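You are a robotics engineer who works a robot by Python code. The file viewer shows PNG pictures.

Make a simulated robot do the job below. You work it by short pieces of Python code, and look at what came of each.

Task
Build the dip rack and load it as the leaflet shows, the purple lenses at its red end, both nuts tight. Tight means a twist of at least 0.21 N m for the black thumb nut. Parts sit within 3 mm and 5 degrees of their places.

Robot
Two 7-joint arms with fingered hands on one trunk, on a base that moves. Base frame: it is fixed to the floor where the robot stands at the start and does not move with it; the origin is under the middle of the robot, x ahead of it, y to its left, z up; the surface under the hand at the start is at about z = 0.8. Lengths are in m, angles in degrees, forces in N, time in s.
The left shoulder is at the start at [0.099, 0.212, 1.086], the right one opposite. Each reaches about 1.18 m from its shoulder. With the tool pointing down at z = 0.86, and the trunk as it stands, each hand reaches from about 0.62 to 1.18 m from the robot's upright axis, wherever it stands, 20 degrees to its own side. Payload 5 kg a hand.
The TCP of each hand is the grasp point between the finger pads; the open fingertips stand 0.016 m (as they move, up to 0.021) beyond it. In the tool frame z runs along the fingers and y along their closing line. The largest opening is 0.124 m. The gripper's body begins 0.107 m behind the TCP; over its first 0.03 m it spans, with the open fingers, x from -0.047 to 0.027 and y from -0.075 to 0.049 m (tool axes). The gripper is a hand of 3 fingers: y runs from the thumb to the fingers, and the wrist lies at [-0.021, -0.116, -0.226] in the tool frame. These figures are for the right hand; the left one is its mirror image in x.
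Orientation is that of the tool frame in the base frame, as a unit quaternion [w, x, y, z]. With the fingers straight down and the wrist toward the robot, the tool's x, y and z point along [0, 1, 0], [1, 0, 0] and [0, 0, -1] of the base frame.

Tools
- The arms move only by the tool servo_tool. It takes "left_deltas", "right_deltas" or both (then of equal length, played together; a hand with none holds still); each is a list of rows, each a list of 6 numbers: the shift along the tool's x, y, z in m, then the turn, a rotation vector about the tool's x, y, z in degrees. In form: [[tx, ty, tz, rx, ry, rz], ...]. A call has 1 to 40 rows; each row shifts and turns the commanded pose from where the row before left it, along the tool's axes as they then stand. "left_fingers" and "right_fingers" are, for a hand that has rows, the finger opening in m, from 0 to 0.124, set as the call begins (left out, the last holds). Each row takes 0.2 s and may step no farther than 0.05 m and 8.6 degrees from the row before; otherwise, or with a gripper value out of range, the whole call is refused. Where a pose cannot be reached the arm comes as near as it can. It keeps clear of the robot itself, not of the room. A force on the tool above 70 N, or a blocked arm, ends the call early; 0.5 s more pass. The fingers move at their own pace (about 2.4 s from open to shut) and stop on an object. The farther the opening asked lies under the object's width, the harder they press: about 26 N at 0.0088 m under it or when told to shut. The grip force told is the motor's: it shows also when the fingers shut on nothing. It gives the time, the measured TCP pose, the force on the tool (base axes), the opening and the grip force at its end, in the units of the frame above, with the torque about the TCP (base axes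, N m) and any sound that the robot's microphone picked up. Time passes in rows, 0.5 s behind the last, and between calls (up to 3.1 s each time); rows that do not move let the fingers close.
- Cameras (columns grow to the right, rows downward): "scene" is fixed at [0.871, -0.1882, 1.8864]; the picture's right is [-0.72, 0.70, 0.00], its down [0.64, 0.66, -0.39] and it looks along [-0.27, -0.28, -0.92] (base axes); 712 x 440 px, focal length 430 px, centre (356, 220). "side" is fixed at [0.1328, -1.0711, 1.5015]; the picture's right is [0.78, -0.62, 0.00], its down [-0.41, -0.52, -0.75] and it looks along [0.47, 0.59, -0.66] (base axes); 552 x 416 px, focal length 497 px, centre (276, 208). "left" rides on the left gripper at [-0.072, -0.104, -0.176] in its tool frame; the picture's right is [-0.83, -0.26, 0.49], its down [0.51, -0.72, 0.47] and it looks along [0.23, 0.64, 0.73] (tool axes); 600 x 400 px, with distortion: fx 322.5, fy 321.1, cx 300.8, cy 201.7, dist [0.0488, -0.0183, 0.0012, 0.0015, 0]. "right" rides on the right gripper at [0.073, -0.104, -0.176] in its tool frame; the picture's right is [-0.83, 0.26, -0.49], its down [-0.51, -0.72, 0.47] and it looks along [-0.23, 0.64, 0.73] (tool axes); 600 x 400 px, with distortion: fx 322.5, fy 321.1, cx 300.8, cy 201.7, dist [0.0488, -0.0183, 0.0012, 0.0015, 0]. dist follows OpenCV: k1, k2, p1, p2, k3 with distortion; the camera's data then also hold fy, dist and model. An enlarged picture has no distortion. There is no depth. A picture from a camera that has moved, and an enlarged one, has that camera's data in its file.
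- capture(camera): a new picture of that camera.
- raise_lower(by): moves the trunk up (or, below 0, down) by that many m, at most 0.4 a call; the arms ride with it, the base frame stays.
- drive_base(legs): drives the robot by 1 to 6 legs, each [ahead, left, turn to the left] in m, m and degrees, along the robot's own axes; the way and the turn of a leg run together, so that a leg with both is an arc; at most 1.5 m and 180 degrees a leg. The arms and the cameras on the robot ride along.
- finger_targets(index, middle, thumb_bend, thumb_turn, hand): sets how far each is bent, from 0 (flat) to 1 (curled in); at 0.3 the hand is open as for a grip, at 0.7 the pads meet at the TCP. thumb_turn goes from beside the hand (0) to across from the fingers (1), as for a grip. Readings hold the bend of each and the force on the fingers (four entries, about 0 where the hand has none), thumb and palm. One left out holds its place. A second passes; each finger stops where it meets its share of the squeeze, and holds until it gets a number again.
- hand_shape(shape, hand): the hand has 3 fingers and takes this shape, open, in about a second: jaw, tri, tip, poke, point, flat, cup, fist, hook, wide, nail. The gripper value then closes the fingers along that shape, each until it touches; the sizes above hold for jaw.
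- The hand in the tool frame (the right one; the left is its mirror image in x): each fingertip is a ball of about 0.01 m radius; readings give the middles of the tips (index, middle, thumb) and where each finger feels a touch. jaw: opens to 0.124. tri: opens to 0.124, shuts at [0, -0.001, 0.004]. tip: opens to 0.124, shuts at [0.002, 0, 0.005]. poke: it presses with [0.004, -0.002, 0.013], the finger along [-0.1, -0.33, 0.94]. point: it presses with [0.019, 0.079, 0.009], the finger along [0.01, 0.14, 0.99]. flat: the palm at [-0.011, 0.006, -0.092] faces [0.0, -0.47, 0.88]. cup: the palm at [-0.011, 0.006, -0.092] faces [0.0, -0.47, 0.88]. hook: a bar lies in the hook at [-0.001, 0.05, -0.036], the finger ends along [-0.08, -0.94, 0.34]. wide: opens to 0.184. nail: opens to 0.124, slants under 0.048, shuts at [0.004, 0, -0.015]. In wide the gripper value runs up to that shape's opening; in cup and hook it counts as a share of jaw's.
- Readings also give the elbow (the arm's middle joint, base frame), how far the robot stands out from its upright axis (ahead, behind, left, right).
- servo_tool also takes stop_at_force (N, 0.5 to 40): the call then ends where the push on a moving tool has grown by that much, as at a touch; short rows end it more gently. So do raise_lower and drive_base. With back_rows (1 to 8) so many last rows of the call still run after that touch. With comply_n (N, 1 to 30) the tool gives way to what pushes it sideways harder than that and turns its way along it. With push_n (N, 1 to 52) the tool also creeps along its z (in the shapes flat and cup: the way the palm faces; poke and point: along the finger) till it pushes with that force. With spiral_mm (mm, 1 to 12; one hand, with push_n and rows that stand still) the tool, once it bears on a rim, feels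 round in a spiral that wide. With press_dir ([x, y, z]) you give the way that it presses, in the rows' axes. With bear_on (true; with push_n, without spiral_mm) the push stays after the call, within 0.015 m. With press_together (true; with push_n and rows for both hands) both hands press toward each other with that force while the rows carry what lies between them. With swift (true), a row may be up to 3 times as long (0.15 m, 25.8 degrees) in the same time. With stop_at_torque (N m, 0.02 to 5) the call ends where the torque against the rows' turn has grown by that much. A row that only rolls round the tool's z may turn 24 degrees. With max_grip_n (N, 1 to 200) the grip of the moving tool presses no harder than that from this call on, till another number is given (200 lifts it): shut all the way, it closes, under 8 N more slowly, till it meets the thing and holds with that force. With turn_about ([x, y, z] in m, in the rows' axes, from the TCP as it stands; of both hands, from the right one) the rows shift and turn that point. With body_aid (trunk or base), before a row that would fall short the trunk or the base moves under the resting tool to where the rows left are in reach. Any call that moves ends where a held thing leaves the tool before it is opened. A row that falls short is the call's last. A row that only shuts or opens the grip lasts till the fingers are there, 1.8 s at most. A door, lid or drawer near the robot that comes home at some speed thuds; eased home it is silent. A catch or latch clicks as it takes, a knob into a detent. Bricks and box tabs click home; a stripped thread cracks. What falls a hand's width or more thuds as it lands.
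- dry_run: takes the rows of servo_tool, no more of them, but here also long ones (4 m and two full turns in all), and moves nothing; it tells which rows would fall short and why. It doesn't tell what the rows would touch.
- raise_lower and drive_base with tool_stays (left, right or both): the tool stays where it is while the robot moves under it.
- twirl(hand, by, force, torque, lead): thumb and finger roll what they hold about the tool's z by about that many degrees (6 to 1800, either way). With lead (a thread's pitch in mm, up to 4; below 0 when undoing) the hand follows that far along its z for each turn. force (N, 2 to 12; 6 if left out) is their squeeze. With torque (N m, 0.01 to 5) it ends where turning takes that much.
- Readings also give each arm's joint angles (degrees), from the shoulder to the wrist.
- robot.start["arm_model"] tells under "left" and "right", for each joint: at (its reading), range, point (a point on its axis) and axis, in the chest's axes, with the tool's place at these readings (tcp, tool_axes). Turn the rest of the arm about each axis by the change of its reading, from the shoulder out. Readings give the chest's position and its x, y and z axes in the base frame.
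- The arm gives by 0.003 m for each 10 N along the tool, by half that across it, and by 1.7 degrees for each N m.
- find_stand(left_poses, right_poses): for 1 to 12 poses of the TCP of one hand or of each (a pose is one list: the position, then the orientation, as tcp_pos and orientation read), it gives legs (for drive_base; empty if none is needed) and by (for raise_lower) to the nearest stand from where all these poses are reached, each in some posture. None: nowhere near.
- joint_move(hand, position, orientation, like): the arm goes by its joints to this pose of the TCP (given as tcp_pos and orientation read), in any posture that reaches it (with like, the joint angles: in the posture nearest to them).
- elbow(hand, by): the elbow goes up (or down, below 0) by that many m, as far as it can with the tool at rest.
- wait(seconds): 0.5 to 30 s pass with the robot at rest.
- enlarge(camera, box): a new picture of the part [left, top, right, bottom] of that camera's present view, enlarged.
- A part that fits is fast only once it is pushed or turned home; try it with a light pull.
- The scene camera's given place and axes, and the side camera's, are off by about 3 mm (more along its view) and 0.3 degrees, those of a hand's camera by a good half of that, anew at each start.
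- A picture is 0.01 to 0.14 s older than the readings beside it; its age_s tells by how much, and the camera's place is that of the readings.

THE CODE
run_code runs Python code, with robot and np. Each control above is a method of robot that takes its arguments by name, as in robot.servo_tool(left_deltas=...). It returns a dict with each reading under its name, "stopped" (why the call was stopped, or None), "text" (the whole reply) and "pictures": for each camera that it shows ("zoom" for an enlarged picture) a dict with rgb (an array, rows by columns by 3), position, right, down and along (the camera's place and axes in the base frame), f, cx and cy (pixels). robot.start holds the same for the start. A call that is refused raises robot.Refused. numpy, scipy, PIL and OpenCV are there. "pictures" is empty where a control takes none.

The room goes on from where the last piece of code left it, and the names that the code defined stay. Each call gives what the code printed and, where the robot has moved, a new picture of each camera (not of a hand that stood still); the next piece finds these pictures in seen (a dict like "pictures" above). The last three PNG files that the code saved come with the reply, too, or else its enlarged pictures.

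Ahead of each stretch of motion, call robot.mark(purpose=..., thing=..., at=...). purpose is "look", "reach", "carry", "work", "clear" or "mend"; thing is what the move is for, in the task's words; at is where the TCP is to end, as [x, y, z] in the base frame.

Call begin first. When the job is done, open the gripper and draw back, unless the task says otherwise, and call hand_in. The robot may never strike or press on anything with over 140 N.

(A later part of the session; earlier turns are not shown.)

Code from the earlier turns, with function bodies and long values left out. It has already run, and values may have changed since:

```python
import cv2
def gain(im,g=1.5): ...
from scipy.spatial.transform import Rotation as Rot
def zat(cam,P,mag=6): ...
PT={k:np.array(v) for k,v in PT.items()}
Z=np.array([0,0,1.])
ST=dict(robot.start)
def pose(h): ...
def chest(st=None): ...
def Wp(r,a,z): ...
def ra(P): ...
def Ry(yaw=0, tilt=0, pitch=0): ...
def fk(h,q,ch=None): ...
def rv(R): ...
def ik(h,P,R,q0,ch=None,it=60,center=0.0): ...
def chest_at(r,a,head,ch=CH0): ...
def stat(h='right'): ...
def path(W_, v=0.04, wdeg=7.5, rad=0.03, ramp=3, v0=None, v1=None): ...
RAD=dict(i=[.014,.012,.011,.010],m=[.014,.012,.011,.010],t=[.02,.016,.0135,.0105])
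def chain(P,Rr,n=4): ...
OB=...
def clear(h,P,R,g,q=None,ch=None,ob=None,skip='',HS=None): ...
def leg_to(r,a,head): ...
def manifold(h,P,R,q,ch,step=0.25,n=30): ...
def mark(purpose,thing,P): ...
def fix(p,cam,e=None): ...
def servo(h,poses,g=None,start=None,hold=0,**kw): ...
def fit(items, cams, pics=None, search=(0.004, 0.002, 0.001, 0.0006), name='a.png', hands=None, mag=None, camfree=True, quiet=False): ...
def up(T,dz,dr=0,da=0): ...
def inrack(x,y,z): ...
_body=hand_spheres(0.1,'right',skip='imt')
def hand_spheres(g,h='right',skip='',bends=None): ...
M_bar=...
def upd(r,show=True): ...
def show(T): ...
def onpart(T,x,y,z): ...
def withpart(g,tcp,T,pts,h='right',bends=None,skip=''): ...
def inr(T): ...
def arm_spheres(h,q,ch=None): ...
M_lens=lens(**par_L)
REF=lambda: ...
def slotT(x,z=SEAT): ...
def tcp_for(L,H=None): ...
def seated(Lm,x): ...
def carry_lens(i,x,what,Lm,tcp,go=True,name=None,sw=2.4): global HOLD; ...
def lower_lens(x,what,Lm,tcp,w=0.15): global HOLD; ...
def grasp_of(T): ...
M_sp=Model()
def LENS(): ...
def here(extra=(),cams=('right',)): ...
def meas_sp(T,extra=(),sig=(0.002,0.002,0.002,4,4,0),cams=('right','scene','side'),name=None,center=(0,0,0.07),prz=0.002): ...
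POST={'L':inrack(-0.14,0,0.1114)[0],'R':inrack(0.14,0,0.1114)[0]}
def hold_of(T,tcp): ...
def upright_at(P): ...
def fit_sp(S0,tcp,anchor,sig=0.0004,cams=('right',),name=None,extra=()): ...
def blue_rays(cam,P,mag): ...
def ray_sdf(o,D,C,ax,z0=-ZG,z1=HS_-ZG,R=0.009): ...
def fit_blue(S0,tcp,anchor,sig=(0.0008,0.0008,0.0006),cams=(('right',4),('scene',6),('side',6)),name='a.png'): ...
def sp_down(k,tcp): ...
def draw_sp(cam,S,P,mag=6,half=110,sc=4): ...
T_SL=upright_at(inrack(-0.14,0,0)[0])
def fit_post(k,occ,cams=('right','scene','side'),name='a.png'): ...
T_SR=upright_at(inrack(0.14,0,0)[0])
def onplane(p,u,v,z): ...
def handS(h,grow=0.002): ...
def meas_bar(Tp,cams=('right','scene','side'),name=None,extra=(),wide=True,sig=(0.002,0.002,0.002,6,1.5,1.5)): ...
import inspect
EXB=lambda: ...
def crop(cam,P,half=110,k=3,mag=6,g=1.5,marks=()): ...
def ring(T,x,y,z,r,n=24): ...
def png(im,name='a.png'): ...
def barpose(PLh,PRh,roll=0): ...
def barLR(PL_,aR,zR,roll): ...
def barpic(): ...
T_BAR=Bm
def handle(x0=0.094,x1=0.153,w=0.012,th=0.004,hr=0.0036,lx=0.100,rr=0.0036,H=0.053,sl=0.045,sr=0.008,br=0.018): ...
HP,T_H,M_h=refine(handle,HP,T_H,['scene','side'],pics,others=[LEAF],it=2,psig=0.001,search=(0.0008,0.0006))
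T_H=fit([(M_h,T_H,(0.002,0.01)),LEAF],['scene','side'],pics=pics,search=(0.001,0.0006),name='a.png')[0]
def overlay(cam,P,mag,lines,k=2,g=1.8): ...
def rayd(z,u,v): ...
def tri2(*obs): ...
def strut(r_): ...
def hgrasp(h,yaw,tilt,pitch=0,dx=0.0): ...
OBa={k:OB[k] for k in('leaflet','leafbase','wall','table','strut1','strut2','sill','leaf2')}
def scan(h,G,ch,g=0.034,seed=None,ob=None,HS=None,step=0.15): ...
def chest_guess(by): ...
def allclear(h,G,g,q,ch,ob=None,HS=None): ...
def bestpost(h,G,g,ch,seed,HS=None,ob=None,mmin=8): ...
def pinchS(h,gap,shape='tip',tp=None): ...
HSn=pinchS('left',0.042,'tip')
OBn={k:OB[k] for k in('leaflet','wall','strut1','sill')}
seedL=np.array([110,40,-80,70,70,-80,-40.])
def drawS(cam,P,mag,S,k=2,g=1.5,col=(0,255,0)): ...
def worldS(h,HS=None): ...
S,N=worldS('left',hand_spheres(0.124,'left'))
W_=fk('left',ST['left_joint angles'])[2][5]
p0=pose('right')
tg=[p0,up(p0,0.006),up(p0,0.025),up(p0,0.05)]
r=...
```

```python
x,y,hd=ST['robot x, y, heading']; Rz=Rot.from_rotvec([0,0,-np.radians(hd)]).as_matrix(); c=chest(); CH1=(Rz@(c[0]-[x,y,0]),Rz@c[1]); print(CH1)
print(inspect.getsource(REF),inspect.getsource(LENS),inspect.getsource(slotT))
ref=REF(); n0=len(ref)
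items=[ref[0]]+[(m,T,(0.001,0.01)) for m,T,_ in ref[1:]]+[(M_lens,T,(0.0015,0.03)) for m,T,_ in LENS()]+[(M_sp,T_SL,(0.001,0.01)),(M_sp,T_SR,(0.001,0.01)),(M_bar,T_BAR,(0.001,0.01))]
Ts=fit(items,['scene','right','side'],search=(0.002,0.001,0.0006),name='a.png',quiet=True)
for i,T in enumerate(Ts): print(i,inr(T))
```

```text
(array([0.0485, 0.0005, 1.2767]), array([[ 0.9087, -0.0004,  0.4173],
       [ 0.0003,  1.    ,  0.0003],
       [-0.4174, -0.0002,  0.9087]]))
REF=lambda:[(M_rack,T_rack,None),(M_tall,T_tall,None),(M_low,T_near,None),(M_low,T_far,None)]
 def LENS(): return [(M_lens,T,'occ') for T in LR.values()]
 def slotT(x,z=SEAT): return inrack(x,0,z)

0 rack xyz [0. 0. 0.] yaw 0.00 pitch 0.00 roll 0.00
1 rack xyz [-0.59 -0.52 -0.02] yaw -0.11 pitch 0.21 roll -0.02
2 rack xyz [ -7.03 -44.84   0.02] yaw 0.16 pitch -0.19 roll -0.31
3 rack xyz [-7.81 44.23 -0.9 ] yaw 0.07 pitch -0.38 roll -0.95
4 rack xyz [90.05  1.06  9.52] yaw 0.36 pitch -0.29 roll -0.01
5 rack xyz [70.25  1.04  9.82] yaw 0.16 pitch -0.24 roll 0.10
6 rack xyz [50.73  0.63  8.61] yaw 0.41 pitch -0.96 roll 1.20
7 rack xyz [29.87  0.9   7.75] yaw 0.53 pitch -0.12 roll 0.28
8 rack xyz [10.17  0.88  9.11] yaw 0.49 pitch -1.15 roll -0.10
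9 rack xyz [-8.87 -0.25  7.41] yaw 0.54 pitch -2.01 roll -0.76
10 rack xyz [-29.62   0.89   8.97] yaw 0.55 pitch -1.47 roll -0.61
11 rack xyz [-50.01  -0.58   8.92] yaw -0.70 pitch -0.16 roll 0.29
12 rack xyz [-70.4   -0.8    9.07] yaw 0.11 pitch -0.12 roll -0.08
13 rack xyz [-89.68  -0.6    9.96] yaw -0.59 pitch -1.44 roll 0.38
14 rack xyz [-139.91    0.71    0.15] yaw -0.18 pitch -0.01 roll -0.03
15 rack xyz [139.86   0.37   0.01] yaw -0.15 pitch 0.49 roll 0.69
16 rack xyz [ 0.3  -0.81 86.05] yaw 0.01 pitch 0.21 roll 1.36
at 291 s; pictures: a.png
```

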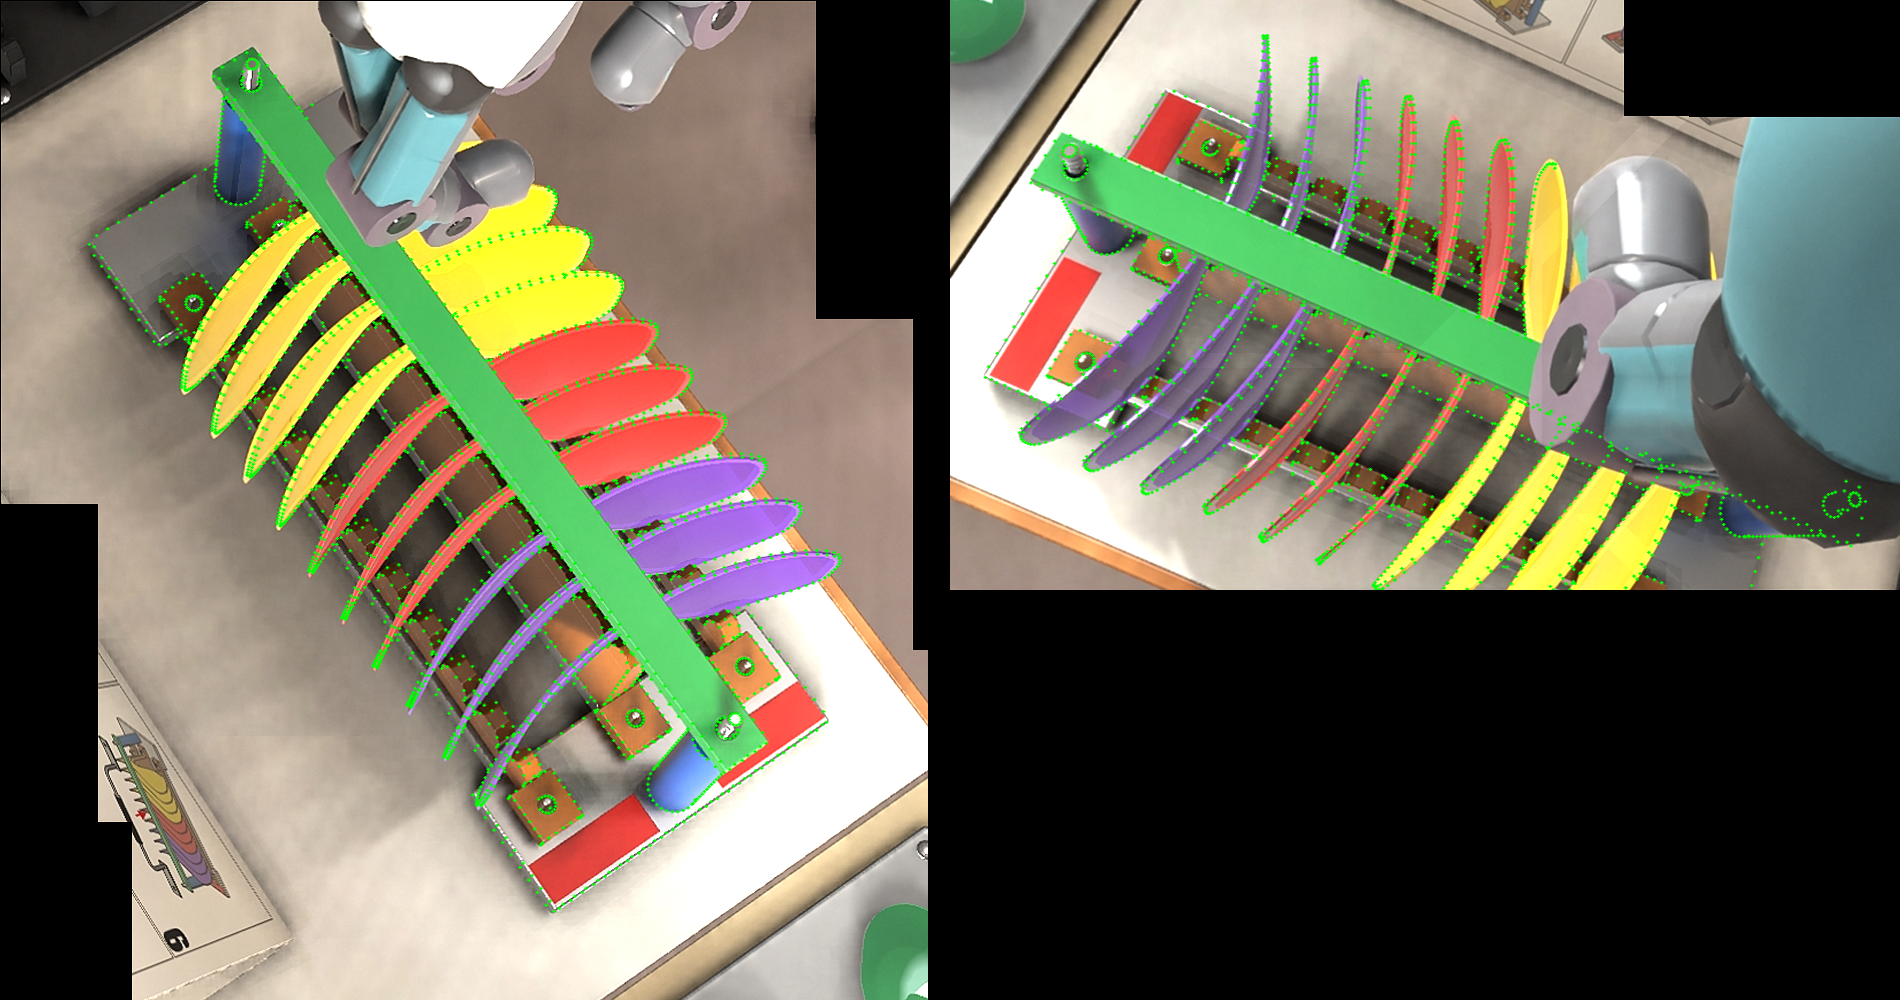

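```python
T_BAR=inrack(0,0,0.0867)
def arm_spheres(h,q,ch=None):
    p,R,pts,axs=fk(h,q,ch); S=[];N=[]
    e=axs[5]; u=np.cross(e,axs[4]); u/=np.linalg.norm(u); v=np.cross(e,u)
    for d in(-0.033,-0.011,0.011,0.033):
        for a in np.arange(0,6.28,0.4): S.append((*(pts[5]+e*d+0.033*(np.cos(a)*u+np.sin(a)*v)),.013));N.append('wrist')
    f=(pts[4]-pts[5]);f/=np.linalg.norm(f)
    c=chain([pts[5]+f*0.06,pts[5]+f*0.12,pts[5]+f*0.19,pts[5]+f*0.27,pts[3],pts[1]],[.05,.072,.079,.055,.08,.075],4);S+=c;N+=['arm']*len(c)
    return np.array(S),N
_b0=(_body[0].copy(),list(_body[1])); S=_b0[0].copy()
for i,n in enumerate(_b0[1]):
    if n=='flange': S[i,3]=0.006
    if n=='cam' and S[i,3]>0.02: S[i,3]=0.018
_body=(S,_b0[1])
S,N=worldS('right'); W_=fk('right',ST['right_joint angles'])[2][5]
png(drawS('scene',W_-Z*0.12,2,S),'a.png')
ch=chest_at(0.03,-0.47,0,CH1); q0=np.array([110,20,-115,66,100,-72,-135.])
for dz in(0.03,0.05,0.07,0.09):
  for tilt in(28,30,32,34):
    best_=None
    for da in(-0.004,0,0.004):
        w={}
        for dr in np.arange(0,0.2,0.012):
            G=up(hgrasp('right',180,tilt,8),dz,dr,da); q,e,m=ik('right',*G,q0,ch)
            for k,v in clear('right',*G,0.030,q,ch,ob=OBa).items():
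                if k not in w or v[0]<w[k][0]: w[k]=v
        s=min(v[0] for v in w.values())
        if best_ is None or s>best_[0]: best_=(s,da,w)
    print(dz,tilt,best_[1],{k:(round(v[0]*1000),v[1]) for k,v in best_[2].items() if v[0]<0.03})
```

```text
0.03 28 -0.004 {'wall': (-4, 'wrist'), 'strut2': (8, 'm')}
0.03 30 -0.004 {'wall': (5, 'wrist'), 'strut2': (4, 'm')}
0.03 32 0.004 {'wall': (6, 'wrist'), 'strut2': (9, 'm')}
0.03 34 0.004 {'wall': (13, 't'), 'strut2': (6, 'm')}
0.05 28 -0.004 {'wall': (-4, 'wrist'), 'strut2': (13, 'm')}
0.05 30 -0.004 {'leaflet': (28, 'palm'), 'wall': (5, 'wrist'), 'strut2': (10, 'm')}
0.05 32 0 {'leaflet': (28, 'palm'), 'wall': (10, 'wrist'), 'strut2': (11, 'm')}
0.05 34 0.004 {'leaflet': (28, 'palm'), 'wall': (13, 't'), 'strut2': (12, 'm')}
0.07 28 -0.004 {'leaflet': (22, 'palm'), 'wall': (-4, 'wrist'), 'strut2': (19, 'm')}
0.07 30 -0.004 {'leaflet': (19, 'palm'), 'wall': (5, 'wrist'), 'strut2': (16, 'm')}
0.07 32 -0.004 {'leaflet': (16, 'palm'), 'wall': (14, 'wrist'), 'strut2': (13, 'm')}
0.07 34 0 {'leaflet': (17, 'palm'), 'wall': (17, 't'), 'strut2': (14, 'm')}
0.09 28 -0.004 {'leaflet': (12, 'palm'), 'wall': (-4, 'wrist'), 'strut2': (25, 'm')}
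0.09 30 -0.004 {'leaflet': (10, 'palm'), 'wall': (5, 'wrist'), 'strut2': (21, 'm')}
0.09 32 0 {'leaflet': (11, 'palm'), 'wall': (10, 'wrist'), 'strut2': (22, 'm')}
0.09 34 0.004 {'leaflet': (13, 'palm'), 'wall': (13, 't'), 'strut2': (23, 'm')}
at 291 s; pictures: a.png
```

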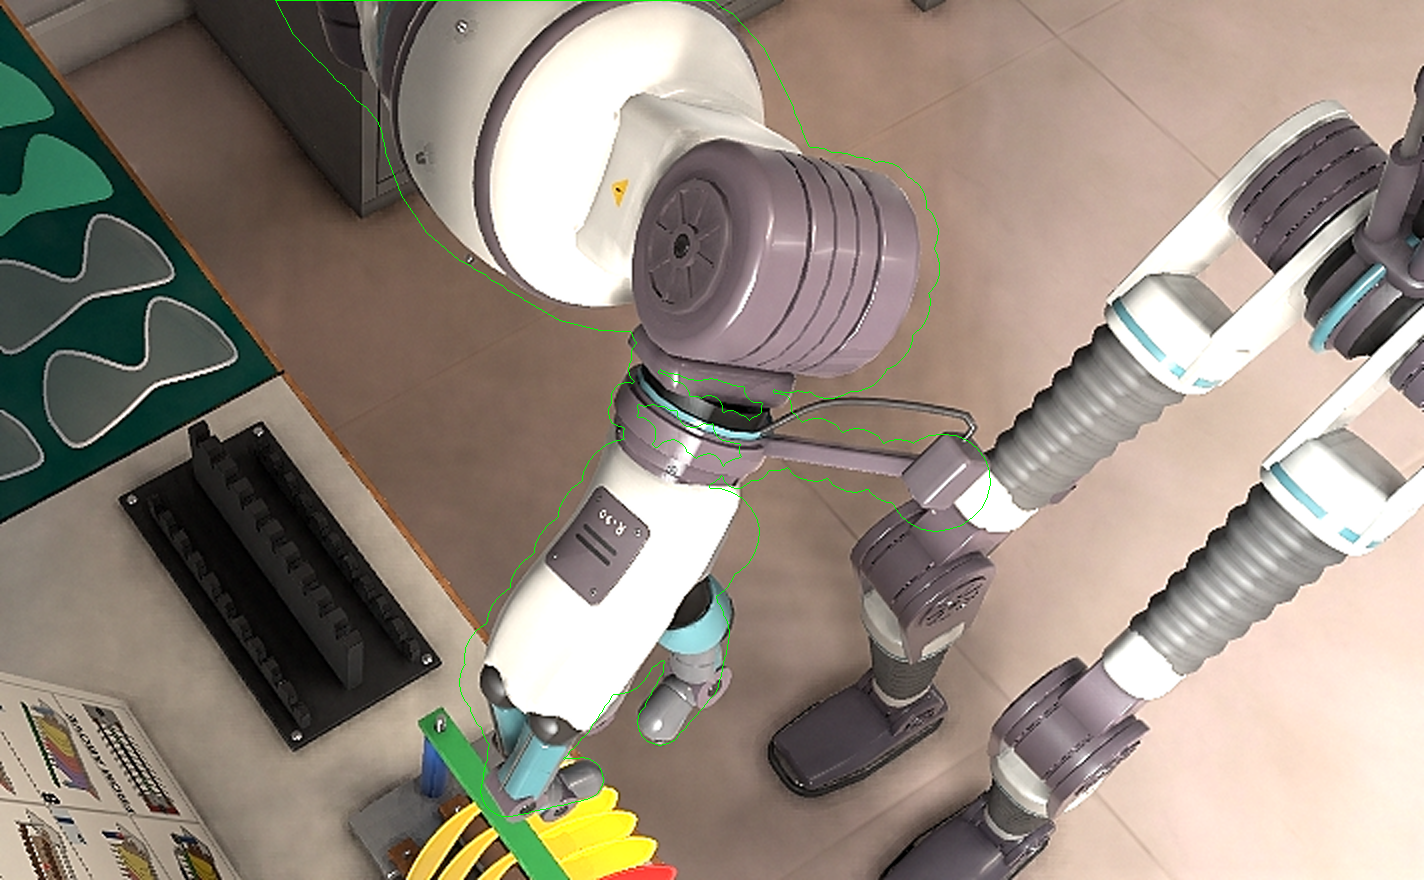

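```python
def hgrasp(tilt=33,pitch=4,dx=0.006,T=None):
    T=T or T_H; R=Ry(180+0.1,tilt,pitch); return onpart(T,-dx,0,HP['H'])-R@np.array([-0.002,0,0.002]),R
def pathsim(h,poses,g,ch,q,HS=None,ob=None,thr=0.03,verbose=False):
    worst={};mm=(999,);me=0; gs=g if hasattr(g,'__len__') else [g]*len(poses)
    for i,(P,R) in enumerate(poses):
        q,e,m=ik(h,P,R,q,ch,it=14); me=max(me,e)
        if m<mm[0]: mm=(round(m),i,q.round(0))
        c=clear(h,P,R,gs[i],q,ch,HS=HS,ob=ob)
        if verbose: print(i,show((P,R)),q.round(0),{k:(round(v[0]*1000),v[1]) for k,v in c.items() if v[0]<thr})
        for k,(d,n) in c.items():
            if k not in worst or d<worst[k][0]: worst[k]=(d,n,i)
    print('   %d rows err %.4f margin'%(len(poses),me),mm,'end',q.round(0),'elbow',ra(fk(h,q,ch)[2][3]).round(2),{k:(round(v[0]*1000),v[1],v[2]) for k,v in worst.items() if v[0]<thr})
    return q
Gh=hgrasp(); print(show(Gh))
HPTS=[(x,y,0.002,0.003) for x in(-0.15,-0.12,-0.094,0.094,0.12,0.15) for y in(-0.01,0.01)]+[(x,0,0.052,0.008) for x in np.linspace(-0.09,0.09,7)]+[(x,0,z,0.004) for x in(-0.098,0.098) for z in(0.015,0.03,0.045)]
HSh=withpart(0.016,Gh,T_H,HPTS); Hh=hold_of(T_H,Gh)
OBx={k:v for k,v in OB.items() if k not in('handle',)}
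def handle_in(st):
    E=up(hgrasp(34),0.075)
    return path([st,(Wp(0.33,0.26,1.16),Ry(110,22,6)),up(E,0.07,0.25,-0.02),up(E,0.0,0.19),E,up(Gh,0.02)],v=0.045,wdeg=8,rad=[0.12,0.05,0.04,0.015])
def handle_out():
    E=up(hgrasp(34),0.075); Gr=tcp_for(inrack(0,0,0.125),Hh)
    return path([Gh,E,up(E,0,0.19),up(E,0.24,0.21),up(E,0.24,0.1,-0.22),up(Gr,0.07,0.02),Gr],v=0.045,wdeg=8,rad=[0.015,0.04,0.04,0.1,0.06])
qR=np.array(ST['right_joint angles'])
for r_ in(-0.05,0.03,0.079):
  for a_ in(-0.50,-0.45):
    ch=chest_at(r_,a_,0,CH1); st=fk('right',qR,ch)[:2]; print(r_,a_)
    q=pathsim('right',handle_in(st)+[Gh],0.03,ch,qR,ob=OBx,thr=0.02)
    q=pathsim('right',handle_out(),0.016,ch,q,HS=HSh,ob=OBx,thr=0.02)
```

```text
raz [201.2 395.4 854.4] ang [-179.9   33.     4. ]
-0.05 -0.5
   34 rows err 0.0001 margin (0, 15, array([ 106.,   45.,  -59.,   74.,   92., -115.,  -80.])) end [  95.   30.  -73.   63.   71.  -93. -146.] elbow [ 0.37 -0.02  1.13] {'leaflet': (-22, 'arm', 33), 'wall': (15, 't', 32), 'strut2': (8, 'palm', 33)}
   29 rows err 0.0001 margin (0, 13, array([ 112.,   48.,  -66.,   75.,   81., -115., -152.])) end [  99.   33.  -78.  130.   86. -104.  -82.] elbow [ 0.4  -0.03  1.16] {'leaflet': (-13, 'arm', 0), 'wall': (17, 'wrist', 0), 'table': (11, 'part', 0), 'postR': (16, 'part', 28), 'strut2': (10, 'palm', 0), 'postL': (16, 'part', 28)}
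-0.05 -0.45
   34 rows err 0.0001 margin (0, 15, array([ 103.,   50.,  -56.,   84.,   96., -115.,  -75.])) end [  92.   35.  -72.   76.   71.  -95. -140.] elbow [0.41 0.   1.12] {'leaflet': (-28, 'arm', 33), 'wall': (15, 'wrist', 33), 'strut2': (8, 'palm', 33)}
   29 rows err 0.0001 margin (0, 12, array([ 112.,   50.,  -66.,   77.,   81., -115., -153.])) end [ 100.   33.  -80.  136.   87. -103.  -76.] elbow [0.39 0.02 1.17] {'leaflet': (-19, 'arm', 0), 'wall': (16, 'wrist', 0), 'table': (11, 'part', 0), 'postR': (16, 'part', 28), 'strut2': (10, 'palm', 0), 'postL': (16, 'part', 28)}
0.03 -0.5
   34 rows err 0.0001 margin (1, 17, array([ 106.,   41.,  -62.,   75.,   90., -114.,  -92.])) end [  95.   24.  -74.   63.   71.  -94. -141.] elbow [ 0.4  -0.    1.13] {'leaflet': (-25, 'arm', 33), 'wall': (15, 'wrist', 33), 'strut2': (8, 'palm', 33)}
   29 rows err 0.0001 margin (0, 13, array([ 112.,   43.,  -67.,   79.,   83., -115., -144.])) end [ 100.   23.  -80.  124.   86. -103.  -78.] elbow [0.39 0.01 1.16] {'leaflet': (-17, 'arm', 0), 'wall': (16, 'wrist', 0), 'table': (11, 'part', 0), 'postR': (16, 'part', 28), 'strut2': (10, 'palm', 0), 'postL': (16, 'part', 28)}
0.03 -0.45
   34 rows err 0.0001 margin (0, 17, array([ 103.,   46.,  -59.,   85.,   92., -115.,  -86.])) end [  92.   29.  -72.   75.   70.  -96. -135.] elbow [0.44 0.02 1.11] {'leaflet': (-33, 'arm', 33), 'wall': (15, 'wrist', 33), 'strut2': (8, 'palm', 33)}
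   29 rows err 0.0001 margin (0, 12, array([ 112.,   46.,  -67.,   81.,   83., -115., -145.])) end [ 101.   22.  -82.  130.   87. -102.  -71.] elbow [0.39 0.06 1.17] {'leaflet': (-24, 'arm', 0), 'wall': (16, 'wrist', 0), 'table': (11, 'part', 0), 'postR': (16, 'part', 28), 'strut2': (10, 'palm', 0), 'postL': (16, 'part', 28)}
0.079 -0.5
   34 rows err 0.0001 margin (2, 17, array([ 106.,   38.,  -62.,   76.,   90., -113.,  -88.])) end [  96.   20.  -75.   61.   71.  -94. -139.] elbow [0.42 0.01 1.13] {'leaflet': (-26, 'arm', 33), 'wall': (15, 'wrist', 33), 'strut2': (8, 'palm', 33)}
   29 rows err 0.0001 margin (0, 13, array([ 112.,   40.,  -67.,   80.,   84., -115., -140.])) end [ 101.   17.  -81.  120.   86. -103.  -76.] elbow [0.39 0.02 1.16] {'leaflet': (-18, 'arm', 0), 'wall': (16, 'wrist', 0), 'table': (11, 'part', 0), 'postR': (16, 'part', 28), 'strut2': (10, 'palm', 0), 'postL': (16, 'part', 28)}
0.079 -0.45
   34 rows err 0.0001 margin (1, 17, array([ 103.,   42.,  -60.,   87.,   93., -114.,  -82.])) end [  93.   24.  -73.   73.   70.  -96. -132.] elbow [0.46 0.04 1.11] {'leaflet': (-34, 'arm', 33), 'wall': (15, 'wrist', 33), 'strut2': (8, 'palm', 33)}
   29 rows err 0.0001 margin (0, 12, array([ 112.,   42.,  -67.,   82.,   84., -115., -140.])) end [ 102.   16.  -83.  125.   87. -102.  -69.] elbow [0.38 0.08 1.17] {'leaflet': (-25, 'arm', 0), 'wall': (16, 'wrist', 0), 'table': (11, 'part', 0), 'postR': (16, 'part', 28), 'strut2': (10, 'palm', 0), 'postL': (16, 'part', 28)}
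at 291 s; pictures: none, as the robot has not moved
```

```python
def elbow_up(h,q,ch,by):
    P,R,pts,_=fk(h,q,ch); z0=pts[3][2]; L=manifold(h,P,R,q,ch,step=0.05,n=60)
    i0=int(np.argmin([np.abs(qq-q).sum() for qq,_ in L])); zs=np.array([fk(h,qq,ch)[2][3][2] for qq,_ in L])
    d=1 if (i0+1<len(L) and (zs[i0+1]-zs[i0])*by>0) else -1; i=i0
    while 0<=i+d<len(L) and abs(zs[i]-z0)<abs(by) and (zs[i+d]-zs[i])*by>0: i+=d
    return L[i][0]
print(ra(np.array(ST['right_elbow'])),ra(np.array(ST['left_elbow'])))
qL=np.array(ST['left_joint angles'])
for r_,a_ in((0.03,-0.5),(0.079,-0.5),(0.079,-0.47),(0.12,-0.48)):
  for by in(0.2,0.28):
    ch=chest_at(r_,a_,0,CH1); st=fk('right',qR,ch)[:2]; q=elbow_up('right',qR,ch,by); print(r_,a_,by,q.round(0),ra(fk('right',q,ch)[2][3]).round(2))
    q=pathsim('right',handle_in(st)+[Gh],0.03,ch,q,ob=OBx,thr=0.025)
    q=pathsim('right',handle_out(),0.016,ch,q,HS=HSh,ob=OBa,thr=0.02)
  for nm,P,yaws in(('N1',PT['N1'],(-65,)),('N2',PT['N2'],(-83,)),('L',POST['L'],(-30,-60)),('R',POST['R'],(0,-30))):
    for yaw in yaws:
        G=(P*[1,1,0]+Z*(0.8145 if nm[0]=='N' else 0.922),Ry(yaw)); q,e,m=ik('left',*G,qL,ch,center=0.3); c=clear('left',*G,0.04,q,ch,ob=OBn,HS=pinchS('left',0.04))
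        print('      ',nm,yaw,q.round(0),'e%.3f m%.0f'%(e,m),{k:(round(v[0]*1000),v[1]) for k,v in c.items() if v[0]<0.03})
```

```text
[ 0.4691 -0.1825  1.1652] [-0.4827 -0.2997  1.1755]
0.03 -0.5 0.2 [129.  31. -96. 112.  72. -70.  89.] [ 0.46 -0.02  1.37]
   34 rows err 0.0001 margin (15, 17, array([ 122.,   44.,  -91.,   75.,  106., -100.,  -94.])) end [ 107.   24.  -97.   63.   88.  -83. -139.] elbow [0.41 0.01 1.2 ] {'leaflet': (-5, 'arm', 33), 'wall': (15, 'wrist', 32), 'strut2': (8, 'palm', 33)}
   29 rows err 0.0001 margin (11, 14, array([ 127.,   48.,  -91.,   87.,   98., -104., -138.])) end [118.  23. -97. 124.  94. -86. -78.] elbow [0.4  0.02 1.29] {'leaflet': (4, 'arm', 0), 'wall': (16, 'wrist', 0), 'table': (11, 'part', 0), 'strut2': (10, 'palm', 0)}
0.03 -0.5 0.28 [ 141.   28. -111.  112.   78.  -59.   92.] [ 0.44 -0.04  1.45]
   34 rows err 0.0001 margin (19, 17, array([ 129.,   43., -101.,   75.,  112.,  -96.,  -96.])) end [ 111.   24. -105.   63.   94.  -79. -139.] elbow [0.4  0.02 1.23] {'leaflet': (2, 'arm', 33), 'wall': (15, 't', 32), 'strut2': (8, 'palm', 33)}
   29 rows err 0.0001 margin (16, 13, array([ 133.,   45., -101.,   79.,  101.,  -99., -145.])) end [ 125.   22. -104.  124.   97.  -79.  -78.] elbow [0.39 0.02 1.34] {'leaflet': (12, 'arm', 0), 'wall': (16, 'wrist', 0), 'table': (11, 'part', 0), 'strut2': (10, 'palm', 0)}
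       N1 -65 [ 78.  26. -47.  65.  76. -67. -45.] e0.000 m48 {'wall': (16, 'palm')}
       N2 -83 [ 83.  18. -52.  56.  82. -73. -60.] e0.000 m41 {'leaflet': (-2, 'arm'), 'wall': (9, 'wrist')}
       L -30 [ 47.  60. -36. 143.  45. -75.  34.] e0.000 m1 {}
       L -60 [ 46.  60. -30. 135.  69. -69.  -5.] e0.000 m9 {}
       R 0 [ 118.   15. -111.  130.   47.  -91.  121.] e0.000 m14 {}
       R -30 [ 86.  27. -81. 132.  33. -89.  67.] e0.000 m12 {}
0.079 -0.5 0.2 [129.  31. -96. 112.  72. -70.  89.] [ 0.5  -0.02  1.37]
   34 rows err 0.0001 margin (16, 18, array([121.,  41., -91.,  75., 104., -99., -99.])) end [ 106.   20.  -97.   61.   88.  -83. -137.] elbow [0.42 0.02 1.2 ] {'leaflet': (-7, 'arm', 33), 'wall': (15, 'wrist', 33), 'strut2': (8, 'palm', 33)}
   29 rows err 0.0001 margin (12, 15, array([ 127.,   46.,  -90.,   95.,  100., -103., -128.])) end [118.  17. -97. 120.  94. -86. -76.] elbow [0.4  0.03 1.29] {'leaflet': (3, 'arm', 0), 'wall': (16, 'wrist', 0), 'table': (11, 'part', 0), 'strut2': (10, 'palm', 0)}
0.079 -0.5 0.28 [ 141.   28. -111.  112.   78.  -59.   92.] [ 0.49 -0.04  1.45]
   34 rows err 0.0001 margin (20, 17, array([ 128.,   40., -100.,   76.,  112.,  -95.,  -92.])) end [ 110.   20. -104.   61.   94.  -79. -137.] elbow [0.42 0.03 1.22] {'leaflet': (1, 'arm', 33), 'wall': (15, 'wrist', 32), 'strut2': (8, 'palm', 33)}
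   29 rows err 0.0001 margin (16, 12, array([ 131.,   39., -100.,   71.,  101.,  -99., -146.])) end [ 125.   16. -103.  120.   98.  -79.  -76.] elbow [0.39 0.03 1.34] {'leaflet': (10, 'arm', 0), 'wall': (16, 'wrist', 0), 'table': (11, 'part', 0), 'strut2': (10, 'palm', 0)}
       N1 -65 [ 77.  29. -46.  64.  78. -69. -49.] e0.000 m46 {'wall': (16, 'palm')}
       N2 -83 [ 82.  21. -51.  56.  83. -74. -63.] e0.000 m41 {'leaflet': (-7, 'arm'), 'wall': (10, 'wrist')}
       L -30 [ 38.  66. -26. 142.  50. -68.  29.] e0.000 m2 {}
       L -60 [ 39.  65. -23. 134.  75. -66. -11.] e0.000 m10 {}
       R 0 [ 116.   22. -110.  135.   44.  -92.  118.] e0.000 m9 {}
       R -30 [ 80.  33. -75. 136.  33. -89.  61.] e0.000 m8 {}
0.079 -0.47 0.2 [129.  31. -96. 112.  72. -70.  89.] [0.5  0.01 1.37]
   34 rows err 0.0001 margin (16, 17, array([122.,  44., -90.,  83., 107., -99., -87.])) end [ 106.   24.  -97.   69.   87.  -83. -132.] elbow [0.45 0.04 1.2 ] {'leaflet': (-7, 'arm', 33), 'wall': (15, 'wrist', 33), 'strut2': (8, 'palm', 33)}
   29 rows err 0.0001 margin (12, 15, array([ 127.,   49.,  -89.,  100.,  101., -103., -125.])) end [118.  16. -97. 123.  94. -85. -72.] elbow [0.39 0.07 1.29] {'leaflet': (2, 'arm', 0), 'wall': (16, 'wrist', 0), 'table': (11, 'part', 0), 'strut2': (10, 'palm', 0)}
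0.079 -0.47 0.28 [ 141.   28. -111.  112.   78.  -59.   92.] [ 0.49 -0.01  1.45]
   34 rows err 0.0001 margin (21, 17, array([ 129.,   44., -101.,   83.,  112.,  -94.,  -88.])) end [ 111.   23. -105.   69.   93.  -79. -132.] elbow [0.44 0.05 1.23] {'leaflet': (1, 'arm', 33), 'wall': (15, 'wrist', 33), 'strut2': (8, 'palm', 33)}
   29 rows err 0.0001 margin (16, 12, array([ 132.,   42., -100.,   78.,  101.,  -99., -143.])) end [ 125.   15. -103.  123.   98.  -78.  -72.] elbow [0.38 0.06 1.35] {'leaflet': (11, 'arm', 0), 'wall': (16, 'wrist', 0), 'table': (11, 'part', 0), 'strut2': (10, 'palm', 0)}
       N1 -65 [ 74.  32. -45.  71.  77. -68. -45.] e0.000 m47 {'wall': (16, 'palm')}
       N2 -83 [ 79.  24. -51.  65.  83. -74. -59.] e0.000 m41 {'leaflet': (-1, 'arm'), 'wall': (8, 'wrist')}
       L -30 [ 36.  71. -27. 144.  50. -65.  32.] e0.007 m0 {}
       L -60 [ 34.  68. -19. 138.  74. -63.  -9.] e0.000 m6 {}
       R 0 [ 119.   19. -114.  138.   45.  -92.  124.] e0.000 m6 {}
       R -30 [ 83.  33. -80. 139.  32. -90.  66.] e0.000 m5 {}
0.12 -0.48 0.2 [129.  31. -96. 112.  72. -70.  89.] [0.55 0.   1.37]
   34 rows err 0.0001 margin (17, 18, array([121.,  40., -91.,  80., 105., -98., -93.])) end [ 106.   19.  -97.   64.   88.  -83. -132.] elbow [0.45 0.05 1.2 ] {'leaflet': (-8, 'arm', 33), 'wall': (15, 'wrist', 33), 'strut2': (8, 'palm', 33)}
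   29 rows err 0.0001 margin (12, 14, array([ 127.,   43.,  -89.,   92.,  100., -103., -128.])) end [118.  11. -97. 118.  95. -85. -72.] elbow [0.39 0.06 1.29] {'leaflet': (1, 'arm', 0), 'wall': (16, 'wrist', 0), 'table': (11, 'part', 0), 'strut2': (10, 'palm', 0)}
0.12 -0.48 0.28 [ 141.   28. -111.  112.   78.  -59.   92.] [ 0.53 -0.02  1.45]
   34 rows err 0.0001 margin (22, 19, array([ 126.,   40., -101.,   80.,  108.,  -93., -104.])) end [ 110.   18. -104.   64.   94.  -79. -132.] elbow [0.45 0.05 1.22] {'leaflet': (0, 'arm', 33), 'wall': (15, 'wrist', 33), 'strut2': (8, 'palm', 33)}
   29 rows err 0.0001 margin (16, 12, array([ 131.,   38.,  -99.,   76.,  102.,  -99., -141.])) end [ 125.   10. -103.  118.   99.  -78.  -73.] elbow [0.38 0.06 1.34] {'leaflet': (10, 'arm', 0), 'wall': (16, 'wrist', 0), 'table': (11, 'part', 0), 'strut2': (10, 'palm', 0)}
       N1 -65 [ 75.  33. -44.  67.  79. -70. -50.] e0.000 m45 {'wall': (16, 'palm')}
       N2 -83 [ 80.  26. -50.  62.  84. -75. -63.] e0.000 m40 {'leaflet': (-8, 'arm'), 'wall': (9, 'wrist')}
       L -30 [ 24.  75. -14. 142.  53. -60.  27.] e0.000 m2 {}
       L -60 [ 28.  72. -13. 135.  80. -60. -16.] e0.000 m9 {}
       R 0 [ 116.   28. -111.  140.   41.  -93.  117.] e0.000 m4 {}
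       R -30 [ 76.  39. -72. 141.  32. -89.  59.] e0.000 m3 {}
at 291 s; pictures: none, as the robot has not moved
```

```python
CH2=(np.array([0.026,0,1.372]),Rot.from_rotvec([0,np.radians(17),0]).as_matrix())
for nm_,CH in(('now',CH1),('+0.1',CH2)):
 for r_,a_ in((-0.05,-0.52),(0.03,-0.52),(-0.05,-0.55),(0.03,-0.55),(-0.12,-0.53)):
  ch=chest_at(r_,a_,0,CH); out=[]
  for nm,P,yaws in(('N1',PT['N1'],(-65,)),('N2',PT['N2'],(-80,)),('L',POST['L'],(-15,-45,-75)),('R',POST['R'],(30,0,-30))):
    for yaw in yaws:
        G=(P*[1,1,0]+Z*(0.8145 if nm[0]=='N' else 0.922),Ry(yaw)); q,e,m=ik('left',*G,qL,ch,center=0.3); s='%s%d q4=%.0f m%.0f'%(nm,yaw,q[3],m)+(' E' if e>1e-3 else '')
        if nm=='N2' and e<1e-3:
            b=bestpost('left',G,0.04,ch,q,ob=OBn); s+=' cl%.0f ez%.2f'%(b[0]*1000,fk('left',b[1],ch)[2][3][2])
        out.append(s)
  q,e,m=ik('right',*Gh,np.array([110,20,-120,60,105,-72,-139.]),ch); b=bestpost('right',Gh,0.03,ch,q,mmin=15)
  print(nm_,r_,a_,' | '.join(out),'|| H',b and (b[1].round(0),round(b[0]*1000)))
```

```text
now -0.05 -0.52 N1-65 q4=59 m42 | N2-80 q4=48 m33 cl6 ez1.13 | L-15 q4=141 m3 | L-45 q4=137 m7 | L-75 q4=129 m15 | R30 q4=112 m19 | R0 q4=120 m24 | R-30 q4=123 m21 || H (array([ 119.,   23., -125.,   58.,  112.,  -70., -150.]), 17)
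now 0.03 -0.52 N1-65 q4=59 m47 | N2-80 q4=51 m39 cl2 ez1.13 | L-15 q4=142 m2 | L-45 q4=137 m7 | L-75 q4=129 m15 | R30 q4=122 m21 | R0 q4=128 m16 | R-30 q4=130 m14 || H (array([ 121.,   15., -132.,   57.,  120.,  -67., -146.]), 16)
now -0.05 -0.55 N1-65 q4=50 m38 | N2-80 q4=36 m28 cl-3 ez1.15 | L-15 q4=138 m6 | L-45 q4=133 m11 | L-75 q4=125 m19 | R30 q4=110 m20 | R0 q4=117 m25 | R-30 q4=120 m24 || H (array([ 119.,   18., -132.,   48.,  121.,  -69., -156.]), 17)
now 0.03 -0.55 N1-65 q4=50 m43 | N2-80 q4=40 m34 cl-7 ez1.15 | L-15 q4=138 m6 | L-45 q4=133 m11 | L-75 q4=124 m20 | R30 q4=119 m22 | R0 q4=125 m19 | R-30 q4=126 m18 || H (array([ 118.,   12., -131.,   47.,  122.,  -70., -152.]), 17)
now -0.12 -0.53 N1-65 q4=54 m36 | N2-80 q4=39 m25 cl5 ez1.14 | L-15 q4=138 m6 | L-45 q4=134 m10 | L-75 q4=127 m17 | R30 q4=102 m13 | R0 q4=111 m22 | R-30 q4=115 m27 || H (array([ 118.,   27., -125.,   54.,  113.,  -70., -156.]), 16)
+0.1 -0.05 -0.52 N1-65 q4=41 m35 | N2-80 q4=19 m17 cl-15 ez1.20 | L-15 q4=133 m11 | L-45 q4=129 m15 | L-75 q4=121 m23 | R30 q4=106 m19 | R0 q4=113 m21 | R-30 q4=116 m28 || H (array([ 102.,   17., -126.,   42.,  115.,  -67., -157.]), 19)
+0.1 0.03 -0.52 N1-65 q4=41 m39 | N2-80 q4=27 m25 cl-16 ez1.20 | L-15 q4=134 m10 | L-45 q4=129 m15 | L-75 q4=121 m23 | R30 q4=115 m20 | R0 q4=121 m19 | R-30 q4=123 m21 || H (array([ 101.,   11., -126.,   40.,  115.,  -67., -152.]), 17)
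+0.1 -0.05 -0.55 N1-65 q4=23 m21 | N2-80 q4=25 m23 E | L-15 q4=129 m15 | L-45 q4=125 m19 | L-75 q4=117 m27 | R30 q4=103 m21 | R0 q4=110 m20 | R-30 q4=113 m31 || H None
+0.1 0.03 -0.55 N1-65 q4=24 m22 | N2-80 q4=25 m23 E | L-15 q4=130 m14 | L-45 q4=125 m19 | L-75 q4=117 m27 | R30 q4=112 m21 | R0 q4=118 m19 | R-30 q4=119 m25 || H None
+0.1 -0.12 -0.53 N1-65 q4=32 m28 | N2-80 q4=25 m20 E | L-15 q4=130 m14 | L-45 q4=126 m18 | L-75 q4=119 m25 | R30 q4=96 m14 | R0 q4=104 m21 | R-30 q4=108 m31 || H None
at 291 s; pictures: none, as the robot has not moved
```

```python
ch=chest_at(-0.05,-0.52,0,CH1)
def entry_path(st):
    E=up(hgrasp(34),0.075); return path([st,up(E,0.06,0.235,-0.03),up(E,0.0,0.19)],v=0.028,wdeg=8,rad=[0.05])
PRE=(Wp(0.42,0.27,1.13),Ry(165,30,4))
E=up(hgrasp(34),0.075); E0=up(E,0,0.19)
p1=entry_path(PRE); p2=path([E0,E,up(Gh,0.02),Gh],v=0.03,rad=[0.03,0.01])
q=np.array([119.,23,-125,58,112,-70,-150]); 
for P,R in (p1+p2)[::-1]+[PRE]: q,e,m=ik('right',P,R,q,ch,it=14)
qPRE=q; print(qPRE.round(0),ra(fk('right',q,ch)[2][3]).round(2))
gs=[max(0.03,0.124-0.0095*i) for i in range(len(p1))]
q=pathsim('right',p1,gs,ch,qPRE,ob=OBx,thr=0.04,verbose=True); q=pathsim('right',p2,0.03,ch,q,ob=OBx,thr=0.025)
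for t in np.linspace(0,1,11):
    q=qR+(qPRE-qR)*t; G=fk('right',q,ch)[:2]; c=clear('right',*G,0.124,q,ch,ob=OBx); print(round(t,1),show(G),{k:(round(v[0]*1000),v[1]) for k,v in c.items() if v[0]<0.08})
print(leg_to(-0.05,-0.52,0))
```

```text
[ 146.   49. -128.   77.  114.  -90. -143.] [ 0.5  -0.16  1.43]
0 raz [ 420.7  273.8 1124.3] ang [165.6   30.16   3.98] [ 146.   49. -128.   77.  114.  -90. -143.] {}
1 raz [ 422.   281.5 1113. ] ang [166.79  30.48   3.93] [ 144.   48. -128.   76.  113.  -88. -145.] {}
2 raz [ 423.9  293.1 1096. ] ang [168.6   30.97   3.89] [ 143.   48. -128.   75.  113.  -87. -148.] {}
3 raz [ 426.5  308.5 1073.3] ang [171.01  31.61   3.85] [ 140.   47. -128.   73.  112.  -85. -151.] {}
4 raz [ 429.2  323.8 1050.6] ang [173.45  32.26   3.85] [ 138.   46. -127.   70.  112.  -83. -154.] {}
5 raz [ 431.7  339.2 1027.9] ang [175.89  32.9    3.87] [ 135.   44. -127.   67.  111.  -81. -158.] {}
6 raz [ 431.6  354.3 1004.9] ang [178.04  33.47   3.93] [ 132.   43. -127.   65.  111.  -79. -161.] {}
7 raz [426.1 368.2 981.9] ang [179.53  33.85   3.98] [ 130.   41. -127.   62.  111.  -77. -163.] {'wall': (32, 't')}
8 raz [414.2 380.  960.1] ang [-179.91   34.      4.  ] [ 127.   39. -126.   59.  111.  -76. -164.] {'wall': (25, 't')}
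9 raz [402.7 387.7 944.8] ang [-179.9   34.     4. ] [ 126.   38. -126.   58.  112.  -75. -164.] {'wall': (21, 't')}
10 raz [395.  392.8 934.5] ang [-179.9   34.     4. ] [ 125.   37. -126.   57.  112.  -74. -164.] {'wall': (19, 't')}
11 raz [391.2 395.3 929.4] ang [-179.9   34.     4. ] [ 124.   36. -126.   56.  112.  -74. -164.] {'wall': (16, 't')}
   12 rows err 0.0001 margin (8, 8, array([ 127.,   39., -126.,   59.,  111.,  -76., -164.])) end [ 124.   36. -126.   56.  112.  -74. -164.] elbow [ 0.42 -0.05  1.31] {'wall': (16, 't', 11)}
   12 rows err 0.0000 margin (9, 0, array([ 124.,   36., -126.,   56.,  112.,  -74., -163.])) end [ 119.   23. -125.   58.  112.  -70. -149.] elbow [ 0.32 -0.    1.28] {'leaflet': (15, 'palm', 5), 'wall': (15, 't', 10), 'strut2': (8, 'palm', 11)}
0.0 raz [-128.9  162.8 1123.2] ang [ 2.6   6.12 13.01] {'leaflet': (64, 'm')}
0.1 raz [ -83.6  167.7 1096.6] ang [17.92  9.99 -1.87] {'leaflet': (43, 'm')}
0.2 raz [ -29.2  178.  1081. ] ang [ 32.4   18.3  -12.59] {'leaflet': (27, 'm'), 'strut1': (56, 'm')}
0.3 raz [  29.9  192.3 1075.3] ang [ 46.83  28.67 -18.1 ] {'leaflet': (17, 'm'), 'strut1': (36, 'i')}
0.4 raz [  90.7  209.1 1076.7] ang [ 63.13  38.6  -17.61] {'leaflet': (12, 'm'), 'strut1': (56, 'm')}
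0.5 raz [ 151.3  226.5 1082.7] ang [ 83.03  45.56 -10.89] {'leaflet': (12, 'm')}
0.6 raz [ 210.6  242.8 1090.8] ang [105.36  47.57  -0.51] {'leaflet': (16, 'm'), 'strut2': (62, 'i')}
0.7 raz [ 267.7  256.2 1099.7] ang [125.75  44.72   7.98] {'leaflet': (25, 'm'), 'strut2': (40, 'm')}
0.8 raz [ 322.1  265.5 1108.9] ang [141.77  39.26  11.18] {'leaflet': (38, 'm'), 'strut2': (71, 'm')}
0.9 raz [ 372.9  270.1 1118.7] ang [154.32  33.72   9.35] {'leaflet': (57, 'm')}
1.0 raz [ 420.  270. 1130.] ang [165.  30.   4.] {}
[0.16175110103425167, 0.12883362895580786, 0.05000000000000071]
at 291 s; pictures: none, as the robot has not moved
```

```python
BR,BA=-0.04,-0.52
ch=chest_at(BR,BA,0,CH1)
q=qPRE.copy(); q,e,m=ik('right',*PRE,q,ch); qPRE=q
Pn=fk('right',qPRE)[:2]; print(show(Pn),ra(fk('right',qPRE)[2][3]).round(2))
for t in np.linspace(0,1,6):
    q=qR+(qPRE-qR)*t; G=fk('right',q)[:2]; c=clear('right',*G,0.124,q,None,ob=OB); print(round(t,1),show(G),{k:(round(v[0]*1000),v[1]) for k,v in c.items() if v[0]<0.12})
def jmove(h,T,q): 
    w=Rot.from_matrix(T[1]).as_quat(); return upd(robot.joint_move(hand=h,position=[float(x) for x in T[0]],orientation=[float(w[3]),float(w[0]),float(w[1]),float(w[2])],like=[float(x) for x in q]))
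mark('reach','handle',Gh[0])
r=upd(robot.hand_shape(shape='jaw',hand='right'))
r=jmove('right',Pn,qPRE); print(r['stopped']); stat()
print(ra(np.array(ST['right_elbow'])),ST['stands out'])
```

```text
raz [ 539.5  107.7 1130. ] ang [164.95  30.     4.  ] [ 0.63 -0.32  1.43]
0.0 raz [   0.5    1.  1123.2] ang [ 2.55  6.12 13.01] {}
0.2 raz [  98.3   14.9 1081.3] ang [ 32.44  18.21 -12.46] {}
0.4 raz [ 216.1   45.3 1076.9] ang [ 63.21  38.38 -17.52] {'postR': (115, 'i')}
0.6 raz [ 333.9   78.8 1090.7] ang [105.26  47.4   -0.69] {}
0.8 raz [ 443.3  102.1 1108.7] ang [141.67  39.25  11.01] {}
1.0 raz [ 539.5  107.7 1130. ] ang [164.95  30.     4.  ] {}
t 291.5 stopped: None | 
t 297.3 stopped: None | 
None
right raz [0.5406 0.1072 1.1299] ang [165.08  30.1    4.09] F [ 0.3 -0.   0. ] M [-0.03, -0.01, 0.03] gap 0.123 grip 0.0 
   q [141.3, 50.2, -119.7, 78.1, 109.8, -93.0, -140.1] bend [0.31, 0.3, 0.3, 0.97] ff [0.0, 0.0, 0.0, 0.1, 0.1, 0.0] 
   tips [[0.0086, 0.0701, 0.0046], [-0.0162, 0.0722, 0.0049], [-0.0002, -0.0723, 0.0019]] jaw
[ 0.6386 -0.3141  1.4063] [0.868, 0.26, 0.658, 0.649]
at 297 s; pictures: scene, right, side
```

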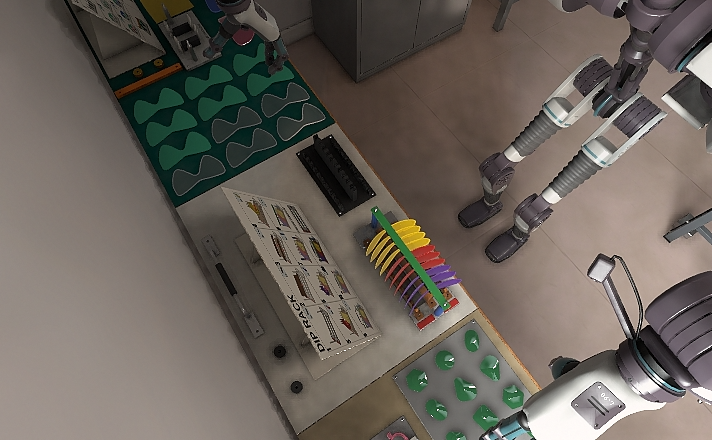

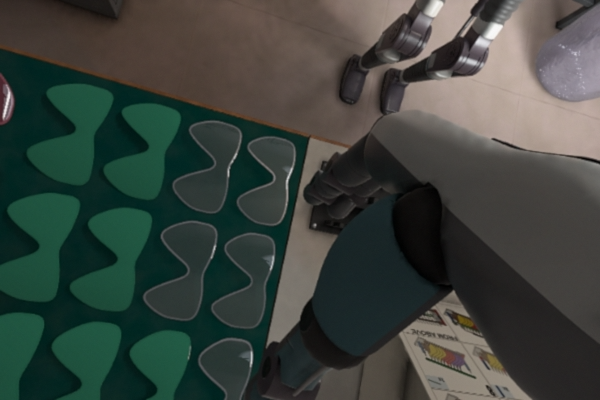

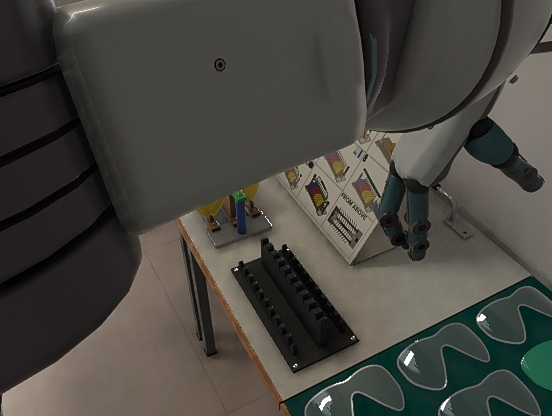

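```python
r=upd(robot.drive_base(legs=[leg_to(BR,BA,0)])); print(r['stopped']); stat(); stat('left')
x,y,hd=ST['robot x, y, heading']; print(ra(np.array([x,y,0])),hd)
st=pose('right'); qR=np.array(ST['right_joint angles']); ch=chest()
E=up(hgrasp(34),0.075); E0=(up(E,0,0.19)[0],Ry(176,34,4))
p1=path([st,(up(E,0.06,0.235,-0.03)[0],Ry(173,34,4)),E0],v=0.028,wdeg=8,rad=[0.05]); p2=path([E0,up(E,0,0.13),E,up(Gh,0.02),Gh],v=0.03,rad=[0.02,0.03,0.01])
gs=[max(0.03,0.124-0.0095*i) for i in range(len(p1))]
q=pathsim('right',p1,gs,ch,qR,ob=OBx,thr=0.04); q=pathsim('right',p2,0.03,ch,q,ob=OBx,thr=0.025,verbose=True)
```

```text
t 299.6 stopped: None | 
None
right raz [0.4194 0.2707 1.1292] ang [165.03  30.06   3.91] F [ 0.6 -0.2  0.2] M [0.02, 0.0, 0.0] gap 0.123 grip 0.1 
   q [141.2, 50.2, -119.7, 78.0, 110.0, -93.1, -140.1] bend [0.31, 0.3, 0.3, 0.97] ff [0.1, 0.0, 0.0, 0.0, 0.0, 0.0] 
   tips [[0.0086, 0.0701, 0.0046], [-0.0162, 0.0722, 0.0049], [-0.0002, -0.0723, 0.0019]] jaw
left raz [-0.4502  0.2547  1.2569] ang [10.75  0.08 -0.24] F [0.1 0.9 0.6] M [0.03, 0.03, 0.0] gap 0.1239 grip 0.1 
   q [91.9, 49.2, -27.9, 97.7, 50.7, -105.6, 31.7] bend [0.3, 0.3, 0.3, 0.97] ff [0.0, 0.0, 0.1, 0.0, 0.1, 0.0] 
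   tips [[-0.0093, 0.0708, 0.0041], [0.0162, 0.0716, 0.0054], [0.0, -0.0719, 0.0019]] jaw
[-0.0397 -0.5186  0.    ] -10.7
   12 rows err 0.0001 margin (14, 11, array([ 121.,   36., -119.,   55.,  107.,  -77., -158.])) end [ 121.   36. -119.   55.  107.  -77. -158.] elbow [ 0.43 -0.05  1.3 ] {'leaflet': (39, 'palm', 11), 'wall': (16, 't', 11)}
0 raz [384.2 395.3 929.4] ang [176.48  34.     4.  ] [ 121.   36. -119.   56.  107.  -77. -158.] {'wall': (16, 't')}
1 raz [370.  395.3 929.4] ang [177.45  34.     4.  ] [ 121.   36. -119.   57.  107.  -76. -158.] {'wall': (16, 't')}
2 raz [348.9 395.3 929.4] ang [178.88  34.     4.  ] [ 121.   35. -119.   58.  107.  -76. -157.] {'leaflet': (18, 'palm'), 'wall': (16, 't')}
3 raz [320.6 395.3 929.4] ang [-179.98   34.      4.  ] [ 122.   34. -119.   60.  107.  -76. -155.] {'leaflet': (16, 'palm'), 'wall': (16, 't')}
4 raz [292.4 395.3 929.4] ang [-179.9   34.     4. ] [ 122.   32. -119.   61.  107.  -76. -153.] {'leaflet': (15, 'palm'), 'wall': (16, 't')}
5 raz [264.2 395.3 929.4] ang [-179.9   34.     4. ] [ 122.   30. -119.   62.  107.  -76. -151.] {'leaflet': (15, 'palm'), 'wall': (16, 't'), 'strut2': (17, 'm')}
6 raz [235.9 395.3 929.4] ang [-179.9   34.     4. ] [ 122.   29. -119.   62.  107.  -76. -149.] {'leaflet': (15, 'palm'), 'wall': (16, 't'), 'strut2': (17, 'm')}
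7 raz [209.1 395.3 922.9] ang [-179.9    33.88    4.  ] [ 121.   27. -118.   62.  107.  -75. -147.] {'leaflet': (18, 'palm'), 'wall': (16, 't'), 'strut2': (20, 'palm')}
8 raz [201.2 395.4 896.8] ang [-179.9    33.41    4.  ] [ 119.   25. -119.   60.  107.  -74. -147.] {'wall': (16, 't'), 'strut2': (17, 'palm')}
9 raz [201.2 395.4 875.6] ang [-179.9    33.06    4.  ] [ 118.   25. -119.   59.  107.  -74. -148.] {'wall': (15, 't'), 'strut2': (13, 'palm')}
10 raz [201.2 395.4 861.5] ang [-179.9   33.     4. ] [ 116.   24. -119.   58.  107.  -73. -148.] {'leaflet': (19, 'arm'), 'wall': (15, 't'), 'strut2': (10, 'palm')}
11 raz [201.2 395.4 854.4] ang [-179.9   33.     4. ] [ 116.   24. -119.   57.  107.  -72. -148.] {'leaflet': (13, 'arm'), 'wall': (15, 't'), 'strut2': (8, 'palm')}
   12 rows err 0.0000 margin (14, 0, array([ 121.,   36., -119.,   56.,  107.,  -77., -158.])) end [ 116.   24. -119.   57.  107.  -72. -148.] elbow [ 0.34 -0.    1.27] {'leaflet': (13, 'arm', 11), 'wall': (15, 't', 10), 'strut2': (8, 'palm', 11)}
at 300 s; pictures: scene, right, left, side
```

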